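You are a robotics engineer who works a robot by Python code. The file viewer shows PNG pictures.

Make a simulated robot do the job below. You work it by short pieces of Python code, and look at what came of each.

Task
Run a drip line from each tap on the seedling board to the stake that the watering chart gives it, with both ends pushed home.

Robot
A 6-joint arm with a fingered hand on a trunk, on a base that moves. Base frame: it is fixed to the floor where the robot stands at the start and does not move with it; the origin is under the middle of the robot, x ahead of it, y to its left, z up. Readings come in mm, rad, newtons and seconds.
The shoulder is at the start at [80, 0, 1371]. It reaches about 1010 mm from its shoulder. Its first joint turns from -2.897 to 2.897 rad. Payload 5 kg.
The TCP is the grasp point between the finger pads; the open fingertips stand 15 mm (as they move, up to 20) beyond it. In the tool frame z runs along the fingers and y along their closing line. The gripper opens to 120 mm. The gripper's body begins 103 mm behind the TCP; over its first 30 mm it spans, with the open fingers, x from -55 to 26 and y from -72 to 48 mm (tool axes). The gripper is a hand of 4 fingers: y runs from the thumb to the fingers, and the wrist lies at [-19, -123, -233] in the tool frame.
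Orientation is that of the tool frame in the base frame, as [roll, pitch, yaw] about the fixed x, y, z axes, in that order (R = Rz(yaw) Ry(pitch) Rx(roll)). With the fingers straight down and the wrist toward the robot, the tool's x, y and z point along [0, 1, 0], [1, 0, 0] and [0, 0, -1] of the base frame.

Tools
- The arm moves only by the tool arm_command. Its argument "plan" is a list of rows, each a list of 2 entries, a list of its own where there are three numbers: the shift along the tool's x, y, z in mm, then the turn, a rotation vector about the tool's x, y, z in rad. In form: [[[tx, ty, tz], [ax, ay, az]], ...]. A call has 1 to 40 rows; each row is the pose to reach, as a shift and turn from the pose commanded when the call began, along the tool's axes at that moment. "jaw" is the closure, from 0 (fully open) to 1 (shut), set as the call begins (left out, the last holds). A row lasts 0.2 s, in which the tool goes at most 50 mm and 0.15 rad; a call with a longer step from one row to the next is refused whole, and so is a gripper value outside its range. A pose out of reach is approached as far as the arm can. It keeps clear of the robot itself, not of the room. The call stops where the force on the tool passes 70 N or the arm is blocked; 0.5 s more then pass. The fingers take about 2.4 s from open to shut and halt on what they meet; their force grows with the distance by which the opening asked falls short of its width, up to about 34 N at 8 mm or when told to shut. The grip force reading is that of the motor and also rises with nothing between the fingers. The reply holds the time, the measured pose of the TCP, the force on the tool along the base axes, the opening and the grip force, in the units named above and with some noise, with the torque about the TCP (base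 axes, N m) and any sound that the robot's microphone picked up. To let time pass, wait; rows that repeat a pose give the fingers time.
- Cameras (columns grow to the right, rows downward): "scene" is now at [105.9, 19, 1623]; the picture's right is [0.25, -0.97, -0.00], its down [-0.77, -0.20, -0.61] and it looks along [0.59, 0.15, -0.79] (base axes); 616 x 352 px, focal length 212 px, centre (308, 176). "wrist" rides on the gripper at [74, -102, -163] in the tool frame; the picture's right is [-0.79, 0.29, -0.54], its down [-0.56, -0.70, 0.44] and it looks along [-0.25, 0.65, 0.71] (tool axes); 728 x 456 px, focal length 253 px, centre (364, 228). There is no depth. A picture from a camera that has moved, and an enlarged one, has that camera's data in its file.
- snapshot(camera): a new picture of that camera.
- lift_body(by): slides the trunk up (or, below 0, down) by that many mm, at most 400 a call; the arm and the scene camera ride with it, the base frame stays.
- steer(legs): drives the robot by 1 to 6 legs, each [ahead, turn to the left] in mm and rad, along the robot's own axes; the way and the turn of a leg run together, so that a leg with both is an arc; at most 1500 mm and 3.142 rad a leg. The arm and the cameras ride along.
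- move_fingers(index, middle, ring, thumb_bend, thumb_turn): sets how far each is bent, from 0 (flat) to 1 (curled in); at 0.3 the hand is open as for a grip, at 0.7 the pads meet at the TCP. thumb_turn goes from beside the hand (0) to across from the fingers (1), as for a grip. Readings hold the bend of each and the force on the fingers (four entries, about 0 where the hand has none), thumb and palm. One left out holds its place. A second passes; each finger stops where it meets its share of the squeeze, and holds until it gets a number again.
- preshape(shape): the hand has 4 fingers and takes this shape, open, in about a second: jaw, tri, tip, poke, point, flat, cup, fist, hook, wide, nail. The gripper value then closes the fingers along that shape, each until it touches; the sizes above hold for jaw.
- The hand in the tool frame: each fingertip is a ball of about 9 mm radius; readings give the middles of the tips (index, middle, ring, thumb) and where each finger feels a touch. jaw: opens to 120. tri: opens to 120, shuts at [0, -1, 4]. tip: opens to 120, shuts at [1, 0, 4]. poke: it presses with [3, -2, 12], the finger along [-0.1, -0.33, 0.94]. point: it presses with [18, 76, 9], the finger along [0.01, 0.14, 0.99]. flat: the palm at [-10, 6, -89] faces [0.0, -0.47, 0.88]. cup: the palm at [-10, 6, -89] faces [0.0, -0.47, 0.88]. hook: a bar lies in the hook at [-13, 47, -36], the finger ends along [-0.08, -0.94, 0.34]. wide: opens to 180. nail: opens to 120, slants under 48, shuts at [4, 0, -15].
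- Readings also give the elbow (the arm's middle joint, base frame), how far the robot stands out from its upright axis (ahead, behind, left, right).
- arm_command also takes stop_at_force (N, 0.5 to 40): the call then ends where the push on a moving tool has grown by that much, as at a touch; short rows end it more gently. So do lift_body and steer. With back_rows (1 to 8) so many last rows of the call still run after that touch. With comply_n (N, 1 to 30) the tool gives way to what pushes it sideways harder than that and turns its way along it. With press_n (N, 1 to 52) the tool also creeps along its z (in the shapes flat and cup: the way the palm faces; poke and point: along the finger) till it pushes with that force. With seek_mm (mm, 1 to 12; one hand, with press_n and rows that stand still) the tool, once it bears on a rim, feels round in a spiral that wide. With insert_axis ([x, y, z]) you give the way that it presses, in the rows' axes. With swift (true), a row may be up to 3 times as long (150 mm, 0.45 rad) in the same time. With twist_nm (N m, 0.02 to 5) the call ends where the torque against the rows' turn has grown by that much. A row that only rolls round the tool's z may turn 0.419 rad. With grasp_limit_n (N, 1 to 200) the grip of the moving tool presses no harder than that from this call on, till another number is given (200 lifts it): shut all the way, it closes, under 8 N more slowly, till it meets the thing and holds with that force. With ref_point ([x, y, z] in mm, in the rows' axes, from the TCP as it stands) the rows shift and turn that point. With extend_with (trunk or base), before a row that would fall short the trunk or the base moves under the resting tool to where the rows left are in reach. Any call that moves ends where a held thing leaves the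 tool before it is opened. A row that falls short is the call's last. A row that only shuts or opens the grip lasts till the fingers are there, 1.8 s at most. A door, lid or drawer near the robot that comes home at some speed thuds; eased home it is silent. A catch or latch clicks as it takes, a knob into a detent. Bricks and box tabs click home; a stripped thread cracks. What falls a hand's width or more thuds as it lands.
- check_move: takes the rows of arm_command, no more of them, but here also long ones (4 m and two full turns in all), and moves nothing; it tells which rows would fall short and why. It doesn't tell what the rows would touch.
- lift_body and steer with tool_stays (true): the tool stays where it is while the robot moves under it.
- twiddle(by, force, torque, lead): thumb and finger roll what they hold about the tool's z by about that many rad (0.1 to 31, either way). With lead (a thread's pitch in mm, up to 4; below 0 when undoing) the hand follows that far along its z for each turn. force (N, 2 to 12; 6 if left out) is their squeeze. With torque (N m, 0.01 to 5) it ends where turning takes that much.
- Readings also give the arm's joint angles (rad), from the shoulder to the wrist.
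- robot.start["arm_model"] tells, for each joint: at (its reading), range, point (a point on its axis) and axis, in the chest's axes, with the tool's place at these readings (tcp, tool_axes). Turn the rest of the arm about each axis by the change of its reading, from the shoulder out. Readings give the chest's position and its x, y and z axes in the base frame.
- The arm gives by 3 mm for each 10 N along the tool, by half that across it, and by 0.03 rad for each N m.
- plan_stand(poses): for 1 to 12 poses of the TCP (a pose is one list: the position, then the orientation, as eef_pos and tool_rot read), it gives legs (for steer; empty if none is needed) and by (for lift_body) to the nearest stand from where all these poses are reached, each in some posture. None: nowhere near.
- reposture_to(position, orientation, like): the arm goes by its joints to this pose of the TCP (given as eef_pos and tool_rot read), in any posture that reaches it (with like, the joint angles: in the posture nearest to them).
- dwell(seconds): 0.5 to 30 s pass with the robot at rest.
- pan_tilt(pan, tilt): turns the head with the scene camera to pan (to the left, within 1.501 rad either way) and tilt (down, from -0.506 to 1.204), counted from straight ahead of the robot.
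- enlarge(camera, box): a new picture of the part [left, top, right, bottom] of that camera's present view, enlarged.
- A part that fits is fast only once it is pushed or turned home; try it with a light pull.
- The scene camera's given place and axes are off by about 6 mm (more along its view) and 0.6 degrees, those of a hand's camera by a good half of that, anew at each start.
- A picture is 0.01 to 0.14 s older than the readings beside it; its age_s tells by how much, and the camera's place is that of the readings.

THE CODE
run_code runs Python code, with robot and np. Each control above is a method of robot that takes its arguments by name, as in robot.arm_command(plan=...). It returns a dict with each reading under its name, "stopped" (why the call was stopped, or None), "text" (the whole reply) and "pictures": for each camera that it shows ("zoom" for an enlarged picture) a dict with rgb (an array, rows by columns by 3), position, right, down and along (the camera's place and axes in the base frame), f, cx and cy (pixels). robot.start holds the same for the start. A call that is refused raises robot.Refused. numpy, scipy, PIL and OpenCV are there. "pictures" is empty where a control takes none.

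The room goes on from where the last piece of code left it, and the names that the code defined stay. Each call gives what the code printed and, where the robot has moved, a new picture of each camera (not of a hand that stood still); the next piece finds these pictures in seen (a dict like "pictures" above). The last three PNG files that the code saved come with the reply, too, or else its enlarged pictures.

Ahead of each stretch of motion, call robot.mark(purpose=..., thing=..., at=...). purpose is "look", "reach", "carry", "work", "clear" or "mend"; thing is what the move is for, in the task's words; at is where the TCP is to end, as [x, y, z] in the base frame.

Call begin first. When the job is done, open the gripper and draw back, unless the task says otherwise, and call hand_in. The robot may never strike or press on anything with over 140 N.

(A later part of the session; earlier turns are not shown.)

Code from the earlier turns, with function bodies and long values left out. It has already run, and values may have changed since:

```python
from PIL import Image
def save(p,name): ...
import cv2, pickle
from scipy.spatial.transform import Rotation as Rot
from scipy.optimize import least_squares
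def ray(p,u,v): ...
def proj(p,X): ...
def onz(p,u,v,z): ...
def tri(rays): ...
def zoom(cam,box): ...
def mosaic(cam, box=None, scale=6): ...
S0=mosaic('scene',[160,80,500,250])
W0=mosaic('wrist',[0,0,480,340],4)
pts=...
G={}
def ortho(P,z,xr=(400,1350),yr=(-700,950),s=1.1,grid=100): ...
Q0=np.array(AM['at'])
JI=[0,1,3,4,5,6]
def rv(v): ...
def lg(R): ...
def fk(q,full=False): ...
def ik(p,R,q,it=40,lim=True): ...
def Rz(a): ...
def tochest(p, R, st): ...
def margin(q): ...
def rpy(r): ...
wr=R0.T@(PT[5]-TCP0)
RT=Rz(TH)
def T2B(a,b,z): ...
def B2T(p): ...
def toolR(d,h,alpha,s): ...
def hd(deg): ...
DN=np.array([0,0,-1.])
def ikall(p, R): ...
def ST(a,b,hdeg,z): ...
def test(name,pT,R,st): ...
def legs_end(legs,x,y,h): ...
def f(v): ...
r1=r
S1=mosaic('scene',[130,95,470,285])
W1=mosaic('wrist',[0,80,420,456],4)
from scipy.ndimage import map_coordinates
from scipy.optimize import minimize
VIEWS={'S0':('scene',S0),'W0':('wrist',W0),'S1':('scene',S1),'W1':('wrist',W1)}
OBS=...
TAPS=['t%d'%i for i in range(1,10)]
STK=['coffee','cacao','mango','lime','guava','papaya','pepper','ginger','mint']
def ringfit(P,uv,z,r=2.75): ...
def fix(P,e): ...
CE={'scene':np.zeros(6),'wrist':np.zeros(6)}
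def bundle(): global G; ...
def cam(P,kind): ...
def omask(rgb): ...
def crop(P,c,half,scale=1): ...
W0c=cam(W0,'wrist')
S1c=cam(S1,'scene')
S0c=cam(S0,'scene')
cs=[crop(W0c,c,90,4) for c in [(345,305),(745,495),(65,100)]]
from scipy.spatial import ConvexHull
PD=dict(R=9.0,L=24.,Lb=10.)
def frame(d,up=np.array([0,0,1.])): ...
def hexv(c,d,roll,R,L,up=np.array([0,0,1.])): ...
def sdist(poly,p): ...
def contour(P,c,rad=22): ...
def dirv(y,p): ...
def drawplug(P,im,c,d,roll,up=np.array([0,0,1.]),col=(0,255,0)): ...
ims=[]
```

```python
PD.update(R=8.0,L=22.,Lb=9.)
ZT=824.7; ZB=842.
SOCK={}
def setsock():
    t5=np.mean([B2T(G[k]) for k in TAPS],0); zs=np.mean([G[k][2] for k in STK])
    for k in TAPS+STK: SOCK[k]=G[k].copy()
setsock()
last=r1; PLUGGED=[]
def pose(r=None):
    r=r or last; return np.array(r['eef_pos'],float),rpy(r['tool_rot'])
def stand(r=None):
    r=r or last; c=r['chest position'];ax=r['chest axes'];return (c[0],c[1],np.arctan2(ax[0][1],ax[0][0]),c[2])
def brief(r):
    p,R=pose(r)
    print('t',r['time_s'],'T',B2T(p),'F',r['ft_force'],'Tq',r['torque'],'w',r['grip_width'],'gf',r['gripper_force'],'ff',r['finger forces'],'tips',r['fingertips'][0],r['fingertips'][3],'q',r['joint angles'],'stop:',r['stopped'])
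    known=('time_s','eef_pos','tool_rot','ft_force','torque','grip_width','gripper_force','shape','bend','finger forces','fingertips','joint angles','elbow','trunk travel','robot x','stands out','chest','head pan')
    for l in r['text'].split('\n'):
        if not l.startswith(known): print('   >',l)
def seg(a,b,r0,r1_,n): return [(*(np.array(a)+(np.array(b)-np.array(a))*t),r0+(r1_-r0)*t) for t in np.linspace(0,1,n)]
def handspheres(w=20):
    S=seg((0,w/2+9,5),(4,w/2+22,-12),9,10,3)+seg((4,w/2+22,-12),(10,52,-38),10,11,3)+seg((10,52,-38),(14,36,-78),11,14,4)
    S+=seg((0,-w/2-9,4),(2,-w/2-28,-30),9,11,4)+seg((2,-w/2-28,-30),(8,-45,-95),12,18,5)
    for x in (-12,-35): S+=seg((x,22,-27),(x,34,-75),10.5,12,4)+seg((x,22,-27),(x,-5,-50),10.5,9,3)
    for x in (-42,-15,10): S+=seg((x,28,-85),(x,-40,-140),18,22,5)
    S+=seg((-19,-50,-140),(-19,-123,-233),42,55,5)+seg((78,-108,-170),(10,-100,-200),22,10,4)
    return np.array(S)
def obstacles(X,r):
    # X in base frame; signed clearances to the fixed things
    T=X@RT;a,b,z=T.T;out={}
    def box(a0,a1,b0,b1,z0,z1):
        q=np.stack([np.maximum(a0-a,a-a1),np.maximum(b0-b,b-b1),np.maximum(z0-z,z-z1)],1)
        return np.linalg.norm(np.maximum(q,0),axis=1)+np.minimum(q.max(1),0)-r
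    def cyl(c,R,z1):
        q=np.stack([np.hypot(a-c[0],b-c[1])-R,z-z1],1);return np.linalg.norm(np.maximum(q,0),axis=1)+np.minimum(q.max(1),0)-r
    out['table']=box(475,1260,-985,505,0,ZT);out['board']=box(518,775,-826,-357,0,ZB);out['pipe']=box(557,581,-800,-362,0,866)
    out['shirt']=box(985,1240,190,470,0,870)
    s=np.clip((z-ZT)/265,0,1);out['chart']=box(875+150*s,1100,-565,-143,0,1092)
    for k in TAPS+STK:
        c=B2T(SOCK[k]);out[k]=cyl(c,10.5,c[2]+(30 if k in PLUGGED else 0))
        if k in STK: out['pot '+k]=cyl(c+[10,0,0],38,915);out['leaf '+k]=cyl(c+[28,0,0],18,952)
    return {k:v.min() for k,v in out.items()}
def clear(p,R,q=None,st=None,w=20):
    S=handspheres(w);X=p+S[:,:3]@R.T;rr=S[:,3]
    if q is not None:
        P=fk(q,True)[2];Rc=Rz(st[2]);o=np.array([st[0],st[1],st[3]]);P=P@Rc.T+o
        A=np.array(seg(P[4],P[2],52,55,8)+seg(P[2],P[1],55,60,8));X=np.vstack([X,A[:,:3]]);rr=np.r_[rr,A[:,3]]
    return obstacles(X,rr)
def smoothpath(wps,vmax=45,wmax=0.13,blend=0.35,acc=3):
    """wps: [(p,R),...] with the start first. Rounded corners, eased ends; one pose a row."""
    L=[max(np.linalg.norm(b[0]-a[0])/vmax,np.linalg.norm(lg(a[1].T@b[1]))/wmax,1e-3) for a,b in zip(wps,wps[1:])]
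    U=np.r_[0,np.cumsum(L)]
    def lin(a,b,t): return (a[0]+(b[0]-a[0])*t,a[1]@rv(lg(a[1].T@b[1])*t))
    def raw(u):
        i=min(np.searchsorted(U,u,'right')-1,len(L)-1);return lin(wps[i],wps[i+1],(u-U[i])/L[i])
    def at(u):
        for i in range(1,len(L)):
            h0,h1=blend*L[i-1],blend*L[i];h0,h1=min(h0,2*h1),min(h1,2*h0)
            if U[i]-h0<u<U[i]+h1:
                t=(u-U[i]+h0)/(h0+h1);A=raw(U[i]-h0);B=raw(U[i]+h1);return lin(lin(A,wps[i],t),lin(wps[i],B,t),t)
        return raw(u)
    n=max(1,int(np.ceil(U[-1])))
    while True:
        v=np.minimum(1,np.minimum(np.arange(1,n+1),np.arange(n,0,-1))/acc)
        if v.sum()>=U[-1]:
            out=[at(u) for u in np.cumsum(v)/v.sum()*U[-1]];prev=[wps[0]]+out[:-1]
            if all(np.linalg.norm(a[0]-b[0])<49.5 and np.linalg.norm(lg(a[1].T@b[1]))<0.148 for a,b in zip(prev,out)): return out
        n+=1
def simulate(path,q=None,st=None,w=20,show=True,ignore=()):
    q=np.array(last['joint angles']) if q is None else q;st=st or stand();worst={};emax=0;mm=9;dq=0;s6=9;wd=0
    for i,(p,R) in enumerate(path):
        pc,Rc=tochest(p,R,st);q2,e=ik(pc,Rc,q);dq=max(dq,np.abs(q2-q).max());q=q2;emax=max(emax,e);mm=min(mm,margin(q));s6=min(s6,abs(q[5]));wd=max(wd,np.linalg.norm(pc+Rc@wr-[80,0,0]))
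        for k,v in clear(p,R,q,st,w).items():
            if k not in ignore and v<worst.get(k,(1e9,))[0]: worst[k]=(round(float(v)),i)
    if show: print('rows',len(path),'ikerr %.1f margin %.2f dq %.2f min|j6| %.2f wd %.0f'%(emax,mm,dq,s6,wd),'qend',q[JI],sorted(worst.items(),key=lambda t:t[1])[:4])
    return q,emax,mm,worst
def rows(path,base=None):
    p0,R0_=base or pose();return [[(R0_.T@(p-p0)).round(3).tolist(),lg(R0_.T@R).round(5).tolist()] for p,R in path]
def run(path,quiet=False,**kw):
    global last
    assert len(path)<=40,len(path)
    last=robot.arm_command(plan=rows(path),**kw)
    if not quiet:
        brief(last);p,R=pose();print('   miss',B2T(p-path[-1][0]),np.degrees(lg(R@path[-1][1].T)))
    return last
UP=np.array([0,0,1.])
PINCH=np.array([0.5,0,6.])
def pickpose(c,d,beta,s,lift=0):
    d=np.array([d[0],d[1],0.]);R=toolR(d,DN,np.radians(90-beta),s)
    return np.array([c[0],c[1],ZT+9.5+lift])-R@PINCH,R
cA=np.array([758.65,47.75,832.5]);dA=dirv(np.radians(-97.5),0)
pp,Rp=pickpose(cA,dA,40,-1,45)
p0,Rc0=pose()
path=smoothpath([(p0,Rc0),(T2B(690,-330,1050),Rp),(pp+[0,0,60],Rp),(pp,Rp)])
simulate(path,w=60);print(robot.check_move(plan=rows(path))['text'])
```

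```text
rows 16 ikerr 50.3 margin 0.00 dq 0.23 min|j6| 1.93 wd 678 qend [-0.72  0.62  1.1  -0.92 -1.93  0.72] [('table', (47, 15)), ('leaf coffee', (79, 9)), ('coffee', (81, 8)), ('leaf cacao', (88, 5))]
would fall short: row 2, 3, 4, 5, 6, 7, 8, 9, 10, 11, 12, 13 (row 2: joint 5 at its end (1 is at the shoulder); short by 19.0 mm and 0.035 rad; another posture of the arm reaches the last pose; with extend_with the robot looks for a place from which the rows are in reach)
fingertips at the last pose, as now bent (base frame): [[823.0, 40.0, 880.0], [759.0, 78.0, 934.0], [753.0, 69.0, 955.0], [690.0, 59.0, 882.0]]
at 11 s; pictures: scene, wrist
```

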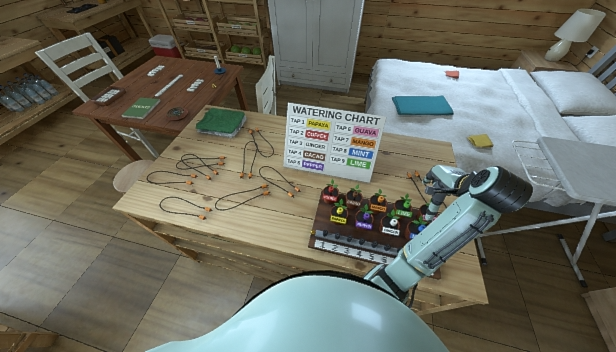

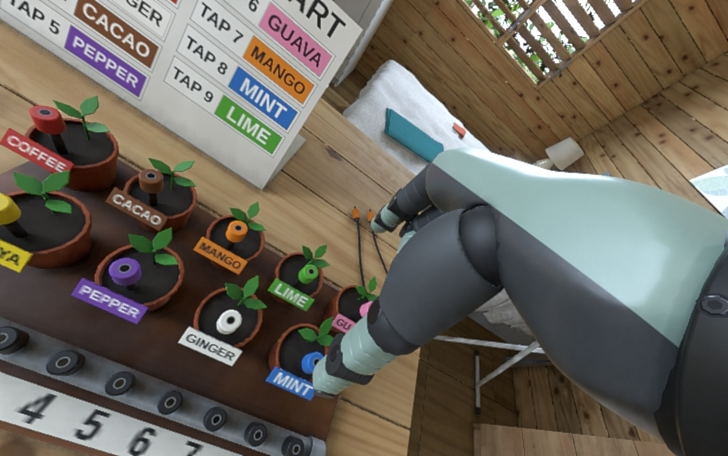

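```python
def solve(p,R,st=None,q=None):
    st=st or stand();pc,Rc=tochest(p,R,st);w=pc+Rc@wr
    if np.linalg.norm(w-[80,0,0])>748: return None
    best=None
    for j5 in (-1,1,0):
        q0=Q0.copy();q0[0]=-np.arctan2(w[1],w[0]-80);q0[1]=0.4;q0[3]=1.5;q0[4]=j5;q0[5]=-1.3;q0[6]=0
        qq,e=ik(pc,Rc,q0,60,lim=False);qq=(qq+np.pi)%(2*np.pi)-np.pi
        if e<0.5 and qq[3]>0:
            if qq[5]>0: qq[4]+=np.pi;qq[5]*=-1;qq[6]+=np.pi;qq=(qq+np.pi)%(2*np.pi)-np.pi
            return qq
def inspose(k,h,alpha,s,up=0):
    R=toolR(DN,hd(h),np.radians(alpha),s);return SOCK[k]+[0,0,11+up]-R@PINCH,R
st0=stand()
K={'P':pickpose(cA,dA,40,-1),'P+100':pickpose(cA,dA,40,-1,100),'Q':pickpose([700,143],dirv(-0.65,0),40,-1),'t6 h0':inspose('t6',0,50,-1,20),'t6 h-30':inspose('t6',-30,50,-1,20),'t3 h0':inspose('t3',0,50,-1,20),'t3 h-30':inspose('t3',-30,50,-1,20),'t3 h30':inspose('t3',30,50,-1,20),
'B':pickpose(T2B(570,-260,0),hd(90),32,1),'guava':inspose('guava',-80,58,1,20),'ginger':inspose('ginger',-70,58,1,20),'R':pickpose(T2B(956,-740,0),hd(19),32,1),'t9 s+':inspose('t9',-30,58,1,20)}
for k,(p,R) in K.items():
    print(k.ljust(8),[None if (q:=solve(p,R,st0[:3]+(z,))) is None else np.round(q[[3,4,5,6]],2).tolist() for z in (1370,1420,1470)])
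```

```text
P        [[0.96, -0.89, -1.85, 0.82], [0.74, -0.86, -1.74, 0.97], None]
P+100    [[1.23, -0.97, -2.02, 0.58], [1.11, -0.93, -1.94, 0.7], [0.96, -0.89, -1.85, 0.82]]
Q        [[1.52, -0.78, -1.32, 0.1], [1.39, -0.82, -1.22, 0.21], [1.22, -0.86, -1.12, 0.33]]
t6 h0    [[2.38, -0.4, -0.89, 1.55], [2.24, -0.46, -0.75, 1.64], [2.09, -0.54, -0.63, 1.75]]
t6 h-30  [[2.26, -1.0, -1.59, 2.25], [2.12, -1.0, -1.5, 2.39], [1.98, -1.01, -1.42, 2.51]]
t3 h0    [[2.38, -0.94, -1.41, 2.23], [2.24, -0.97, -1.32, 2.36], [2.09, -1.0, -1.24, 2.49]]
t3 h-30  [[2.17, -1.14, -2.0, 2.46], [2.04, -1.08, -1.93, 2.61], [1.9, -1.03, -1.86, 2.75]]
t3 h30   [[2.43, 0.16, -0.76, 0.92], [2.29, 0.19, -0.62, 0.88], [2.13, 0.24, -0.48, 0.83]]
B        [[2.2, 0.35, -1.08, 0.33], [2.06, 0.39, -0.94, 0.27], [1.9, 0.44, -0.81, 0.19]]
guava    [[2.05, -0.23, -1.04, -1.0], [1.95, -0.26, -0.9, -0.96], [1.84, -0.29, -0.76, -0.9]]
ginger   [[2.41, -0.28, -1.07, -0.96], [2.3, -0.31, -0.9, -0.9], [2.17, -0.36, -0.75, -0.83]]
R        [[1.0, -0.25, -0.8, 1.15], [0.79, -0.31, -0.63, 1.22], None]
t9 s+    [[2.0, 1.12, -1.62, -2.35], [1.88, 1.11, -1.56, -2.49], [1.75, 1.12, -1.49, -2.62]]
at 11 s; pictures: none, as the robot has not moved
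```

```python
from scipy.ndimage import gaussian_filter1d
def ikpos(pc,q):
    q=q.copy()
    for k in range(30):
        p,R,P,A=fk(q,True);e=pc-p
        if np.linalg.norm(e)<0.02: break
        J=np.cross(A[:3],p-P[:3]).T;dq=J.T@np.linalg.solve(J@J.T+25*np.eye(3),e);q[[0,1,3]]+=dq*min(1,0.3/np.abs(dq).max())
    return q
def plan(wps,start=None,q0=None,st=None,vmax=42,wmax=0.12,sig=1.0,acc=3):
    """wps: (p,R) = straight with even turn; (p,None) = via point, and (p,R,'j') = end of a stretch, where the wrist joints turn evenly"""
    st=st or stand();a=start or pose();q=np.array(last['joint angles']) if q0 is None else q0;Rs=Rz(st[2])
    D=[a];via=[]
    for w in wps:
        if w[1] is None: via.append(np.array(w[0],float));continue
        if via or len(w)>2:
            qa=ik(*tochest(*a,st),q,lim=False)[0];qb=solve(w[0],w[1],st)
            if qb is None: raise ValueError('out of reach')
            Pn=np.array([a[0]]+via+[w[0]]);U=np.r_[0,np.cumsum(np.linalg.norm(np.diff(Pn,axis=0),axis=1))];q=qa
            for t in np.linspace(0,1,61)[1:]:
                p=np.array([np.interp(t*U[-1],U,Pn[:,i]) for i in range(3)]);q=q.copy();q[4:]=qa[4:]+(qb[4:]-qa[4:])*t
                q=ikpos(tochest(p,np.eye(3),st)[0],q);D.append((p,Rs@fk(q)[1]))
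            D[-1]=(w[0],w[1]);via=[]
        else:
            for t in np.linspace(0,1,21)[1:]: D.append((a[0]+(w[0]-a[0])*t,a[1]@rv(lg(a[1].T@w[1])*t)))
            q=ik(*tochest(w[0],w[1],st),q,lim=False)[0]
        a=(np.array(w[0],float),w[1])
    def arr(D):
        Qn=Rot.from_matrix([d[1] for d in D]).as_quat()
        for i in range(1,len(Qn)):
            if Qn[i]@Qn[i-1]<0: Qn[i]*=-1
        return np.hstack([[d[0] for d in D],Qn])
    def arclen(X): return np.r_[0,np.cumsum(np.maximum(np.maximum(np.linalg.norm(np.diff(X[:,:3],axis=0),axis=1)/vmax,2*np.linalg.norm(np.diff(X[:,3:],axis=0),axis=1)/wmax),1e-6))]
    def samp(X,U,u): return np.stack([np.interp(u,U,X[:,i]) for i in range(7)],1)
    X=arr(D);U=arclen(X);m=max(8,int(U[-1]*10));X=samp(X,U,np.linspace(0,U[-1],m))
    Y=gaussian_filter1d(np.vstack([2*X[0]-X[:0:-1],X,2*X[-1]-X[-2::-1]]),min(sig*10,m/5),axis=0)[m-1:2*m-1];Y[0]=X[0];Y[-1]=X[-1]
    U=arclen(Y);n=1
    while True:
        v=np.minimum(1,np.minimum(np.arange(1,n+1),np.arange(n,0,-1))/acc)
        if v.sum()>=U[-1]: break
        n+=1
    Z=samp(Y,U,np.cumsum(v)/v.sum()*U[-1])
    return [(z[:3],Rot.from_quat(z[3:]).as_matrix()) for z in Z]
pp,Rp=pickpose(cA,dA,35,-1,40)
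path=plan([(T2B(680,-450,1040),None),(T2B(705,-260,940),None),(pp,Rp)])
q,e,mm,wo=simulate(path,w=60);txt=robot.check_move(plan=rows(path))['text'];print(txt)
if e<1 and 'would fall short' not in txt:
    robot.mark(purpose='reach',thing='first end of the drip line nearest the board',at=list(pickpose(cA,dA,35,-1)[0]))
    run(path,jaw=0.78)
    print(last['fingertips'],last['bend'])
```

```text
rows 16 ikerr 0.0 margin 0.00 dq 0.21 min|j6| 1.91 wd 661 qend [-0.71  0.57  1.2  -0.88 -1.91  0.73] [('leaf coffee', (32, 9)), ('coffee', (37, 9)), ('table', (42, 15)), ('pot coffee', (51, 10))]
every row is in reach
fingertips at the last pose, as now bent (base frame): [[823.0, 40.0, 875.0], [758.0, 73.0, 931.0], [752.0, 63.0, 951.0], [690.0, 59.0, 877.0]]
t 14.4 T [ 726.9 -224.3  879.7] F [-0.8, -0.1, 0.6] Tq [0.02, -0.01, 0.0] w 25.7 gf 0.1 ff [0.1, 0.0, 0.0, 0.0, 0.0, 0.0] tips [1.3, 22.1, 5.3] [-0.1, -22.6, 3.6] q [-0.709, 0.571, 0.0, 1.206, -0.887, -1.915, 0.726] stop: None
   > joints allow a turn about the tool's z of: [0.349, -2.443]
   miss [0.08 0.34 0.3 ] [-0.46  0.09  0.1 ]
[[1.3, 22.1, 5.3], [-10.8, -4.1, -55.2], [-33.8, -7.6, -64.6], [-0.1, -22.6, 3.6]] [0.61, 0.93, 0.95, 0.62, 1.0]
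at 14 s; pictures: scene, wrist
```

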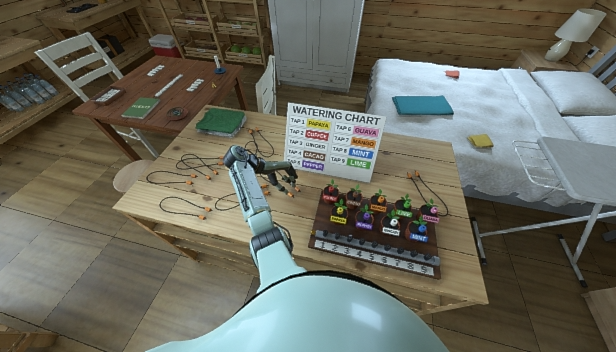

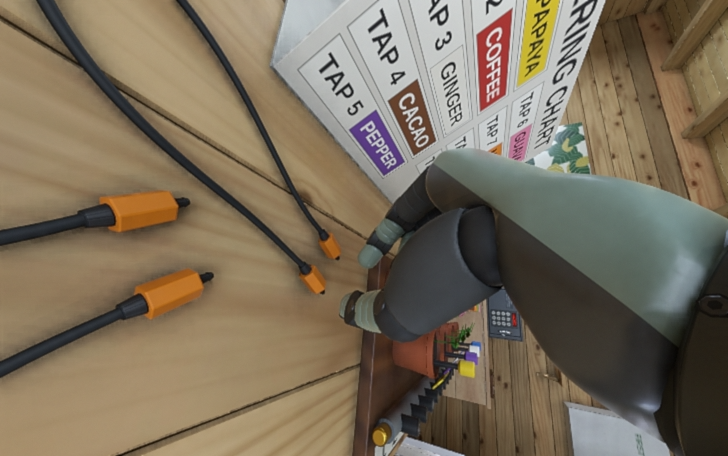

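```python
r2=last
W2=mosaic('wrist',[90,40,500,456],4);S2=mosaic('scene',[220,130,470,270])
save(W2,'W2.png');save(S2,'S2.png')
W2c=cam(W2,'wrist')
for k in ('tipA','tipB','tipC','tipD','chartBL','chartBR','bBL','bFLbot'): print(k,proj(W2c,G[k]))
p,R=pose();print([proj(W2c,p+R@t) for t in last['fingertips']])
```

```text
tipA [1004.09  876.57]
tipB [ 947.61 1016.6 ]
tipC [426.32 668.3 ]
tipD [520.76 961.56]
chartBL [747.38 114.76]
chartBR [1303.83  756.38]
bBL [1173.5   861.59]
bFLbot [1048.79 1779.12]
[array([1105.19,  880.32]), array([1329.8 ,  912.25]), array([1478.32,  986.4 ]), array([1049.75, 1070.1 ])]
at 14 s; pictures: W2.png, S2.png
```

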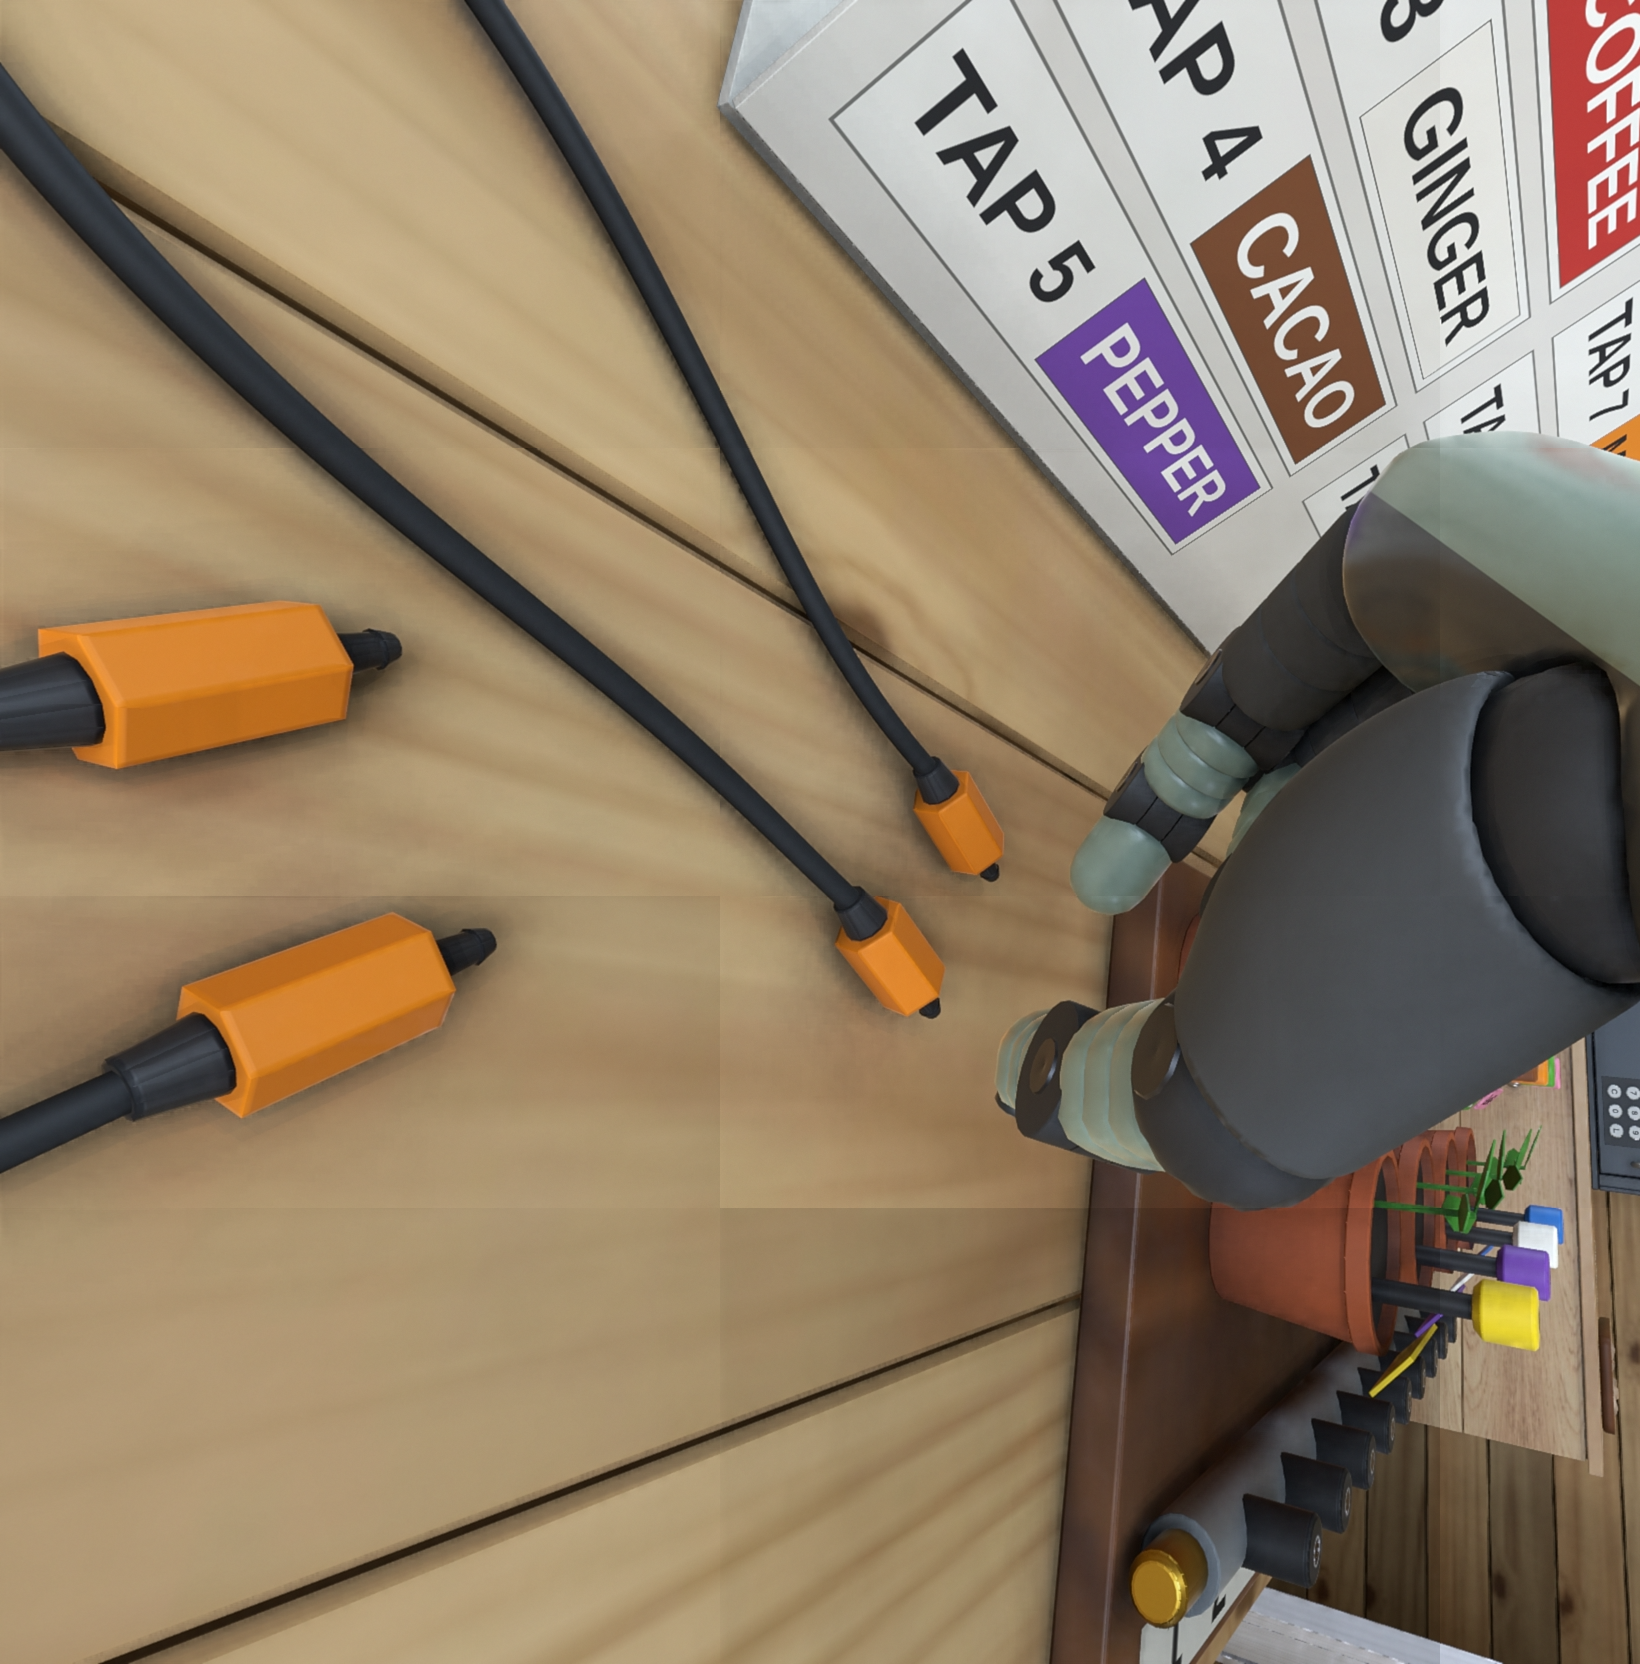

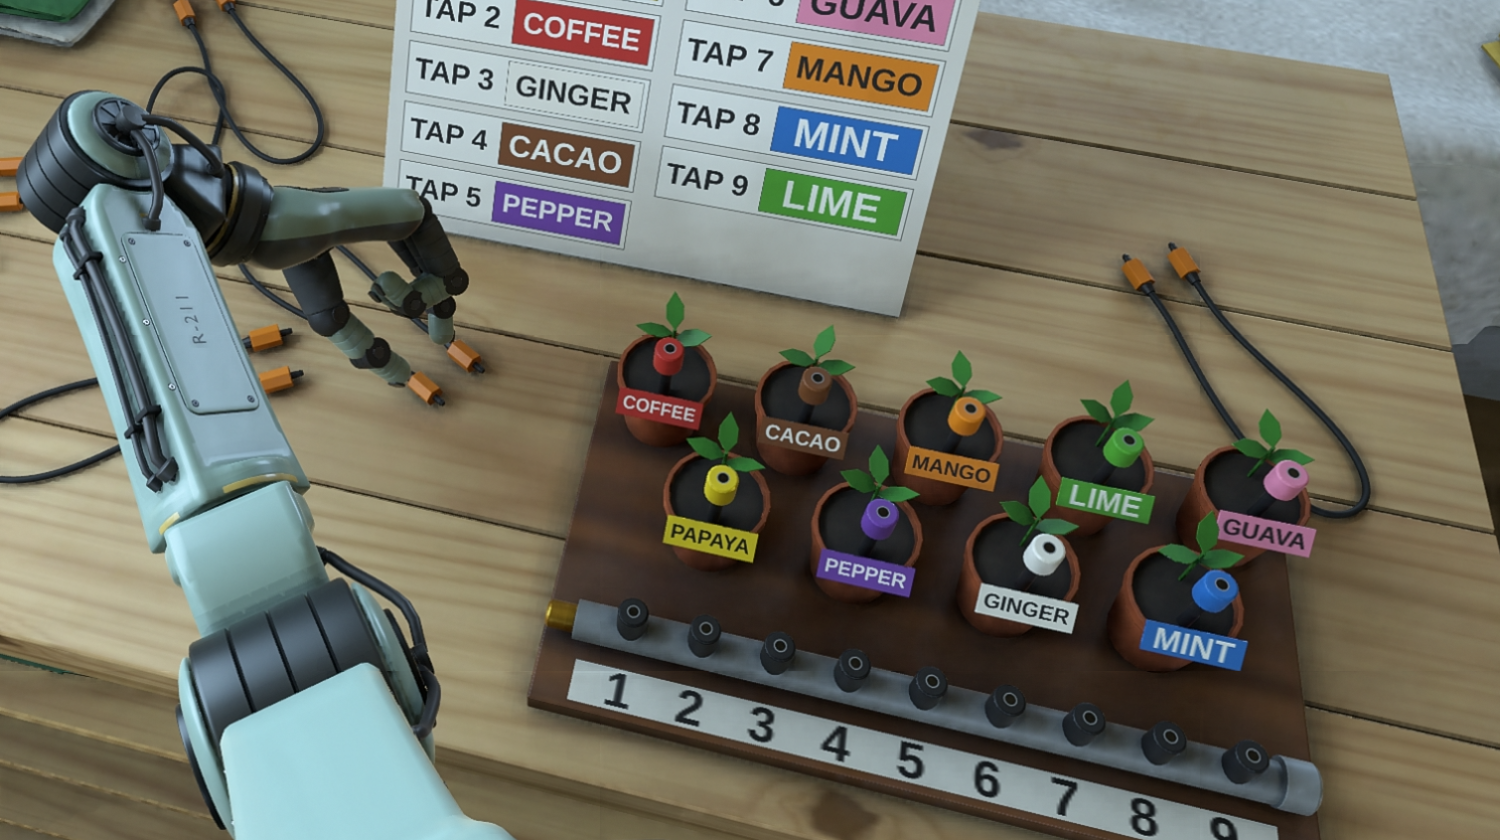

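```python
VIEWS['W2']=('wrist',W2);VIEWS['S2']=('scene',S2)
for k,uv in dict(t1=(1316.5,1551),t2=(1347,1503),chartBL=(722,106)).items(): OBS.append(['W2',k,np.array(uv,float),2])
S2c=cam(S2,'scene')
for k in TAPS+STK: OBS.append(['S2',k,ringfit(S2c,proj(S2c,G[k]),G[k][2])[0],0.5])
def fitplug(Vs,c,d,roll=None,free=(1,1,1,1,1,1),up=UP):
    C=[contour(P,c) for P in Vs];x0=np.r_[c,np.arctan2(d[1],d[0]),np.arcsin(d[2]),roll or 0];fr=np.array(free,bool)
    def full(y): x=x0.copy();x[fr]=y;return x
    def res(y):
        x=full(y);V=hexv(x[:3],dirv(x[3],x[4]),x[5],PD['R'],PD['L'],up);return np.concatenate([(sdist(proj(P,V),cc[::max(1,len(cc)//150)])+0.5)/s for P,(cc,s) in zip(Vs,C)])
    sols=[]
    for r0 in ((0,0.26,0.52,0.78) if roll is None else (roll,)):
        x0[5]=r0;s=least_squares(res,x0[fr],loss='soft_l1',f_scale=1);s=least_squares(res,s.x,loss='cauchy',f_scale=0.25);sols.append((s.cost,full(s.x)))
    cost,x=min(sols,key=lambda t:t[0]);return x[:3],dirv(x[3],x[4]),x[5],cost
PL0={'A':([798.23,41.2,831.92],-97.1,69.5),'B':([758.65,47.75,832.51],-97.6,18.2),'C':([725.11,175.2,832.45],-35.8,72.6),'D':([700.69,142.89,833.15],-37,12)}
for n,(c,y,ro) in PL0.items():
    for v in ('W0','S0','S1','W2'):
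        P=cam(VIEWS[v][1],VIEWS[v][0]);cc,dd,rr,cost=fitplug([P],np.array(c),dirv(np.radians(y),0),np.radians(ro),free=(1,1,1,0,0,v[0]=='W'))
        OBS.append([v,'pl'+n,proj(P,cc),0.7 if v!='W2' else 1.5]);print(n,v,cc,round(np.degrees(rr)),round(cost,1))
KNOWN={}
p,R=pose(r2);KNOWN['ix2']=(p+R@r2['fingertips'][0],0.4);OBS.append(['W2','ix2',np.array([1112.,873]),2])
def bundle(show=('t1','t5','t9','coffee','guava')):
    global G
    names=sorted({o[1] for o in OBS});vn=list(VIEWS);X0=[]
    for n in names:
        rs=[ray(VIEWS[o[0]][1],*o[2]) for o in OBS if o[1]==n]
        X0.append(KNOWN[n][0] if n in KNOWN else G[n] if n in G else tri(rs)[0])
    grp={v:[o for o in OBS if o[0]==v] for v in vn};idx={v:[names.index(o[1]) for o in grp[v]] for v in vn}
    def res(x):
        ce={'scene':x[:6],'wrist':x[6:12]};ve=x[12:12+6*len(vn)].reshape(-1,6);XX=x[12+6*len(vn):].reshape(-1,3);X=dict(zip(names,XX))
        out=[((proj(fix(VIEWS[v][1],ce[VIEWS[v][0]]+ve[i]),XX[idx[v]])-[o[2] for o in grp[v]])/np.array([[o[3]] for o in grp[v]])).ravel() for i,v in enumerate(vn)]
        out+= [ce['scene']/[4,4,7,.007,.007,.007],ce['wrist']/[2.5,2.5,4,.004,.004,.004],(ve/[.2,.2,.2,.0005,.0005,.0005]).ravel()]
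        for g in (TAPS,STK):
            z=np.array([X[n][2] for n in g]);out.append((z-z.mean())/0.1)
        out+=[(X[n]-k[0])/k[1] for n,k in KNOWN.items()]
        return np.concatenate(out)
    s=least_squares(res,np.r_[CE['scene'],CE['wrist'],np.zeros(6*len(vn)),np.ravel(X0)],x_scale='jac',loss='soft_l1')
    x=s.x;CE['scene']=x[:6];CE['wrist']=x[6:12];G=dict(zip(names,x[12+6*len(vn):].reshape(-1,3)))
    sd=np.sqrt(np.diag(np.linalg.inv(s.jac.T@s.jac)))
    print('cost',s.cost,len(s.fun));print('scene',x[:3],x[3:6]*57.3,sd[:3],'wrist',x[6:9],x[9:12]*57.3,sd[6:9])
    for i,n in enumerate(names):
        if n in show: print(n,B2T(G[n]),sd[12+6*len(vn)+3*i:][:3])
    setsock();return s
s=bundle(('t1','t5','t9','coffee','guava','plA','plB','plC','plD','bBL','bFLbot'))
```

```text
A W0 [801.83  43.41 828.  ] 70 5.3
A S0 [822.32  41.85 803.81] 70 2.4
A S1 [813.7   54.5  802.29] 70 6.0
A W2 [798.65  42.66 829.01] 69 11.4
B W0 [763.25  51.08 826.8 ] 14 6.2
B S0 [782.22  48.63 803.52] 18 2.3
B S1 [801.83  89.49 741.14] 18 4.0
B W2 [757.33  52.05 832.1 ] 18 6.5
C W0 [723.56 173.31 834.53] 65 2.2
C S0 [732.49 176.71 823.41] 73 3.4
C S1 [732.65 186.25 814.4 ] 73 2.7
C W2 [725.5  177.15 828.45] 47 6.9
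D W0 [696.95 138.44 838.63] 8 3.9
D S0 [712.7  144.81 817.68] 12 3.2
D S1 [710.9  157.03 807.76] 12 2.5
D W2 [700.96 145.37 830.01] 19 6.2
cost 18.314665508913258 313
scene [ 3.41 -7.59  0.76] [-0.27 -0.3  -0.1 ] [1.51 1.32 1.51] wrist [-2.04  3.43  4.6 ] [0.14 0.23 0.15] [0.72 0.67 1.16]
bBL [ 774.37 -358.68  836.21] [2.43 0.98 2.53]
bFLbot [ 518.38 -358.72  818.85] [1.59 0.77 2.94]
coffee [ 722.78 -402.58  945.  ] [0.81 0.58 0.76]
guava [ 723.54 -782.91  945.02] [0.99 0.67 0.76]
plA [ 759.24 -248.88  827.02] [0.75 0.66 0.68]
plB [ 724.5  -228.61  827.8 ] [0.75 0.68 0.66]
plC [738.9  -97.62 827.37] [0.69 0.79 0.73]
plD [ 704.98 -118.9   827.81] [0.73 0.78 0.68]
t1 [ 568.73 -412.81  882.07] [0.94 0.61 0.76]
t5 [ 568.98 -593.    882.09] [0.99 0.59 0.77]
t9 [ 569.29 -773.24  882.09] [1.06 0.66 0.77]
at 14 s; pictures: none, as the robot has not moved
```

```python
ZT=819.6;ZB=836.;PINCH=np.array([0.6,0,4.4])
def pickpose(c,d,beta,s,lift=0,zt=None):
    d=np.array([d[0],d[1],0.]);R=toolR(d,DN,np.radians(90-beta),s)
    return np.array([c[0],c[1],(zt or ZT)+10.0+lift])-R@PINCH,R
cA,dA,ro,_=fitplug([cam(W2,'wrist'),cam(W0,'wrist'),cam(S1,'scene')],G['plB'],dA,0.3);print(cA,dA,np.degrees(ro))
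pp,Rp=pickpose(cA,dA,35,-1)
p0,Rq=pose()
path=[(p0+(pp+[0,0,12]-p0)*t,Rp) for t in (0.2,0.5,0.8,1)]+[(pp+[0,0,h],Rp) for h in (7,4,2,1,0)]
run(path,stop_at_force=3)
z=zoom('wrist',[290,220,430,310]);save(z,'a.png')
```

```text
[758.38  45.95 827.57] [-0.19 -0.98  0.06] 17.223296487236393
t 17.5 T [ 726.72 -227.01  835.2 ] F [0.2, 0.5, 2.4] Tq [-0.02, -0.04, 0.01] w 23.5 gf 0.2 ff [2.0, 0.1, 0.0, 0.0, 0.1, 0.0] tips [1.3, 22.1, 5.3] [0.1, -24.4, 4.0] q [-0.698, 0.586, 0.0, 1.054, -0.843, -1.859, 0.878] stop: stopped in row 9: the force on the tool changed by as much as was asked; the commanded pose now lies on the row's line, as far along as the tool got
   > touch: [[3.4, 25.6, 16.2], -, -, -]
   > joints allow a turn about the tool's z of: [0.524, -2.443]
   > stopped in row 9: the force on the tool changed by as much as was asked; the commanded pose now lies on the row's line, as far along as the tool got
   miss [1.16 0.14 1.65] [ 0.3  -0.23 -0.19]
at 17 s; pictures: scene, wrist, a.png
```

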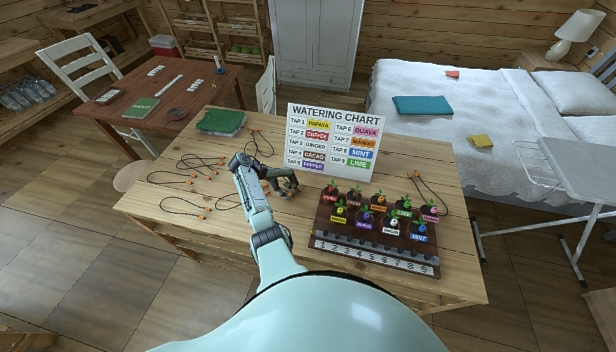

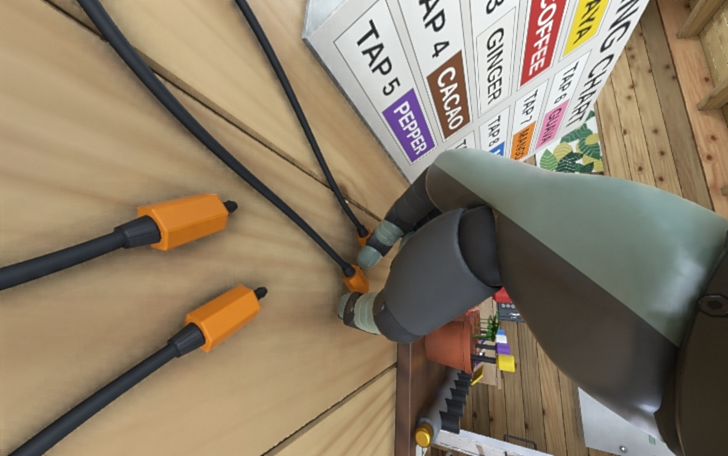

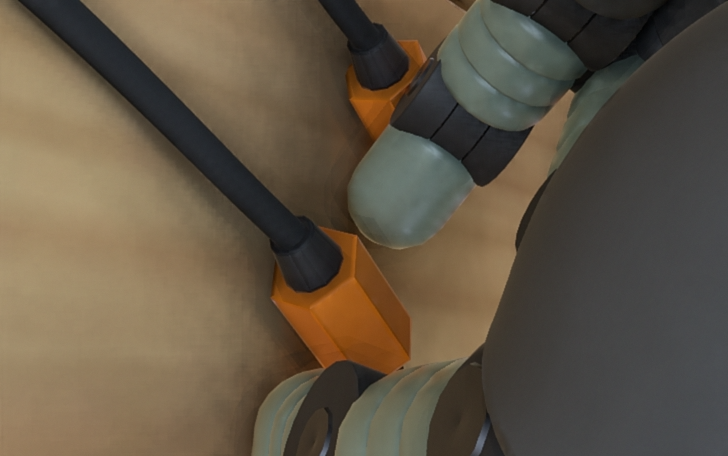

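```python
p0,Rq=pose()
run([(p0,Rq)]*2,jaw=1.0)
print(last['bend'])
z=zoom('wrist',[290,220,430,310]);save(z,'a.png')
```

```text
t 18.4 T [ 727.37 -228.65  836.1 ] F [1.0, -0.4, 3.1] Tq [-0.01, -0.08, 0.0] w 1.5 gf 30.3 ff [7.8, 0.1, 0.0, 0.0, 4.7, 0.0] tips [2.1, 13.0, 6.6] [-0.2, -16.0, 4.5] q [-0.698, 0.586, 0.0, 1.054, -0.845, -1.859, 0.878] stop: None
   > mean force: [0.92, -0.06, 3.3]
   > touch: [[3.1, 10.3, 11.0], -, -, [1.8, -7.7, 6.9]]
   > joints allow a turn about the tool's z of: [0.524, -2.443]
   miss [ 0.65 -1.64  0.9 ] [-0.02 -0.09  0.01]
[0.64, 0.93, 0.95, 0.68, 1.0]
at 19 s; pictures: scene, wrist, a.png
```

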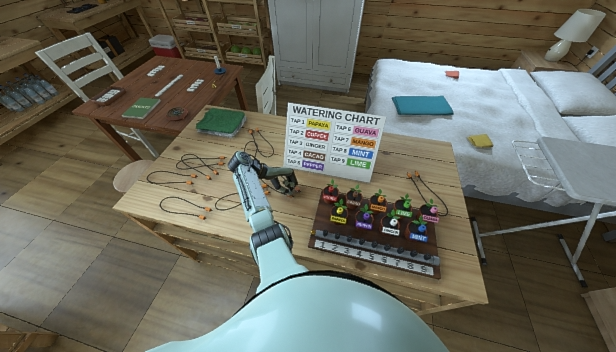

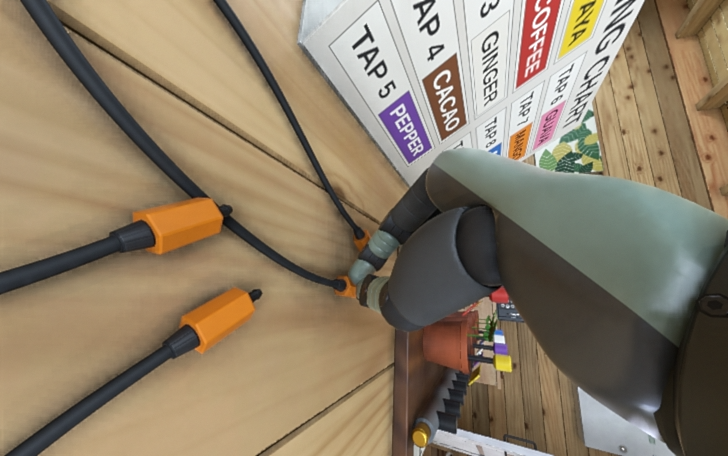

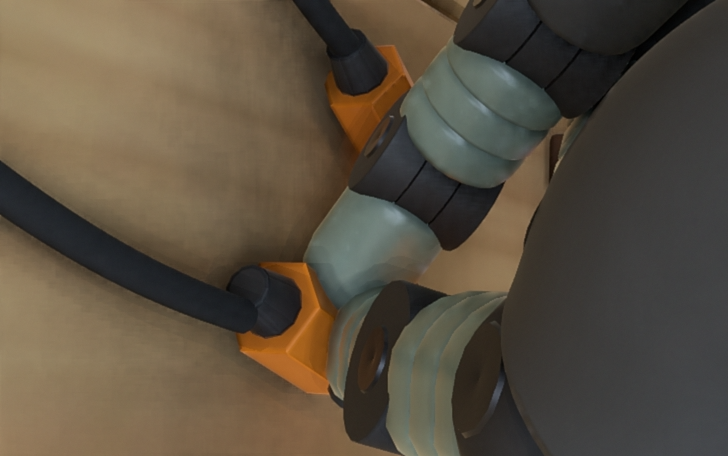

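```python
def look(kind,X,half_mm=35):
    base=cam(robot.snapshot(camera=kind)['pictures'][kind],kind);uv=proj(base,X);dep=(X-base['position'])@base['along']
    H,W=base['rgb'].shape[:2];hh=max(half_mm*base['f']/dep,H/12/(2 if kind=='scene' else 1));hw=hh*W/H
    x0=np.clip(uv[0]-hw,0,W-2*hw);y0=np.clip(uv[1]-hh,0,H-2*hh)
    return cam(zoom(kind,[x0,y0,x0+2*hw,y0+2*hh]),kind)
p,R=pose();c=p+R@PINCH
Zw=look('wrist',c,25);Zs=look('scene',c,40)
cc,dd,rr,cost=fitplug([Zw],cA,dirv(np.radians(-75),0),None);print(R.T@(cc-p),R.T@dd,cc,dd,cost)
im=Zw['rgb'].copy();drawplug(Zw,im,cc,dd,rr);Image.fromarray(im).save('a.png')
im=Zs['rgb'].copy();drawplug(Zs,im,cc,dd,rr);Image.fromarray(np.hstack([Zs['rgb'],im])).save('b.png')
```

```text
[ 5.19 -6.11 11.54] [-0.52  0.43  0.74] [754.62  46.1  823.63] [ 0.26 -0.91 -0.31] 13.374150732540599
at 19 s; pictures: a.png, b.png
```

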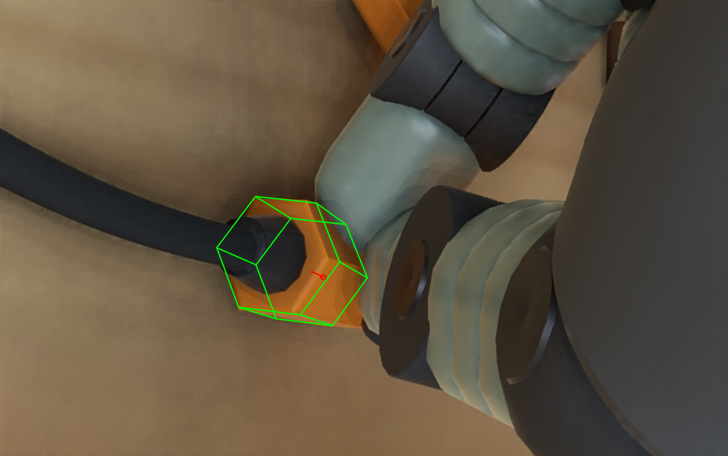

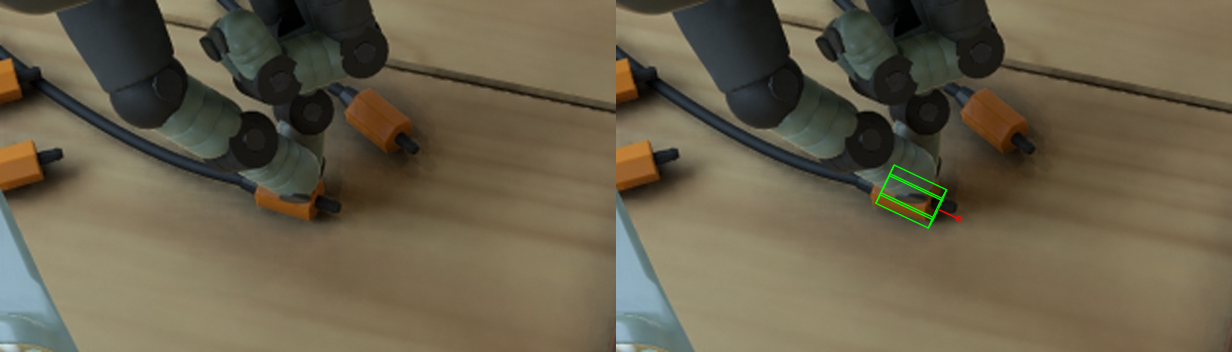

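```python
def res(x):
    c,d=x[:3],dirv(x[3],x[4])
    return np.r_[proj(Zs,c+20*d)-[341,208],proj(Zs,c-19*d)-[245,184],(proj(Zw,c-11*d)-[272,257])/3,(proj(Zw,c-19*d)-[243,245])/3]
s=least_squares(res,np.r_[cA,-1.2,0]);x=s.x;c,d=x[:3],dirv(x[3],x[4]);print(s.fun,c,np.degrees(x[3:]),'tool',R.T@(c-p),R.T@d)
for t in (last['fingertips'][0],last['fingertips'][3]):
    v=p+R@t-c;print('along',v@d,'radial',v-d*(v@d),np.linalg.norm(v-d*(v@d)))
im=Zw['rgb'].copy();drawplug(Zw,im,c,d,0.3)
for t in (last['fingertips'][0],last['fingertips'][3]):
    X=p+R@t;u=proj(Zw,X);cv2.circle(im,(int(u[0]),int(u[1])),int(9*Zw['f']/((X-Zw['position'])@Zw['along'])),(255,255,0),1)
Image.fromarray(im).save('a.png')
Q=crop(Zs,proj(Zs,c)-[0,40],110,4);im=Q['rgb'].copy();drawplug(Q,im,c,d,0.3)
for t in (last['fingertips'][0],last['fingertips'][3]):
    X=p+R@t;u=proj(Q,X);cv2.circle(im,(int(u[0]),int(u[1])),int(9*Q['f']/((X-Q['position'])@Q['along'])),(255,255,0),1)
Image.fromarray(np.hstack([Q['rgb'],im])).save('b.png')
```

```text
[ 0.5  -0.11  1.64 -3.9  -0.17  1.31 -2.28  2.21] [753.49  46.2  827.19] [-74.88   1.94] tool [ 3.07 -7.23  8.67] [-0.76  0.44  0.48]
along 8.625034902574779 radial [17.67  4.85  2.06] 18.439411532099342
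along -3.408830997176152 radial [-7.81 -1.92  5.37] 9.66558309264673
at 19 s; pictures: a.png, b.png
```

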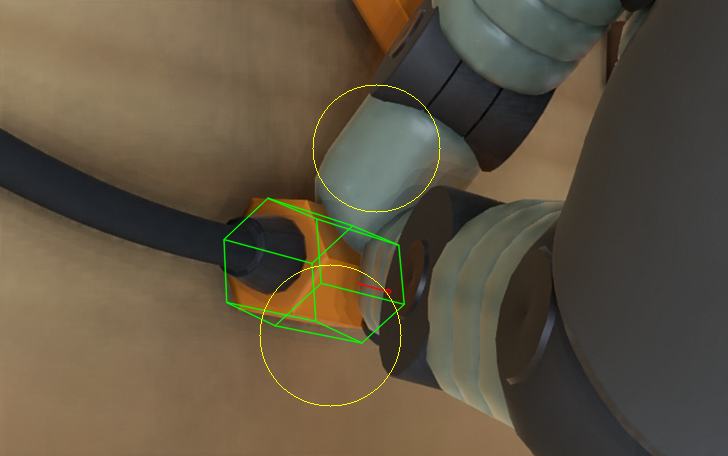

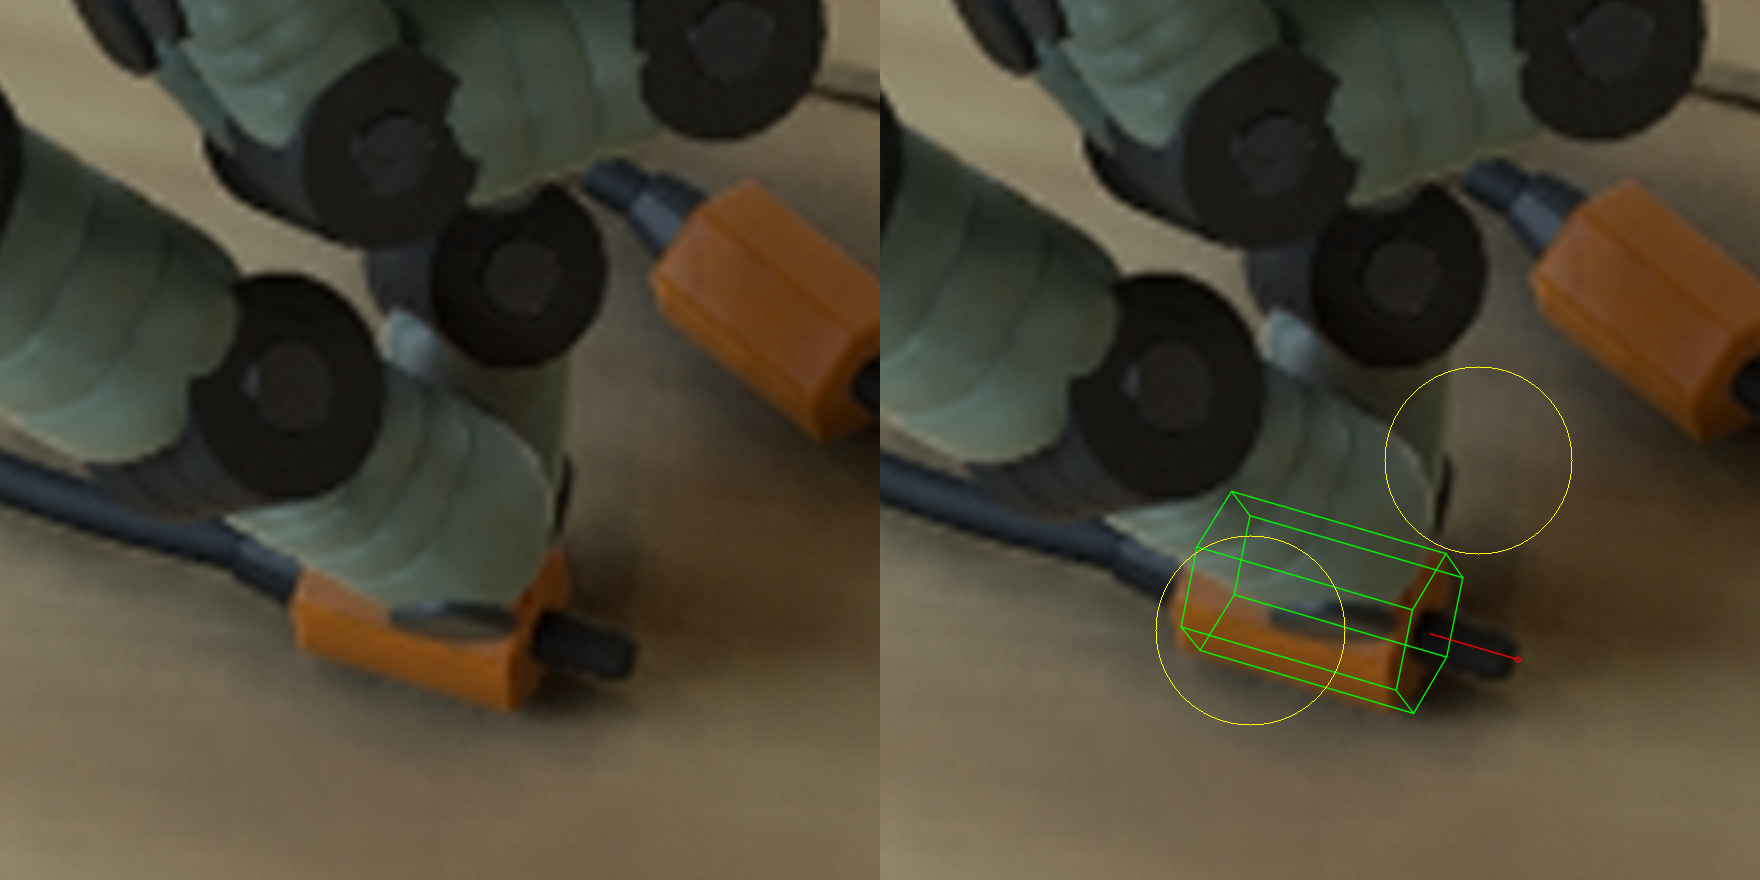

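```python
last=robot.dwell(seconds=0.5);brief(last);print(last['bend'])
p,R=pose()
for t in (last['fingertips'][0],last['fingertips'][3]):
    v=p+R@t-c;print('along',v@d,'radial',v-d*(v@d),np.linalg.norm(v-d*(v@d)))
```

```text
t 19.4 T [ 727.41 -226.31  839.4 ] F [0.6, 0.8, 8.9] Tq [-0.05, 0.12, -0.04] w 3.3 gf 6.5 ff [0.0, 0.1, 0.0, 0.0, 12.7, 0.1] tips [2.9, 5.8, 3.9] [-6.1, -5.8, 1.2] q [-0.696, 0.592, 0.0, 1.056, -0.843, -1.862, 0.874] stop: None
   > mean force: [1.26, 0.95, 9.43]
   > touch: [-, -, -, [-2.4, -7.0, 7.9]]
[0.71, 0.94, 0.96, 0.69, 1.0]
along 1.310155401584642 radial [12.11  3.53  7.32] 14.579813374249149
along 1.7345606124121324 radial [-0.52  0.37 14.62] 14.636017750079091
at 19 s; pictures: scene, wrist
```

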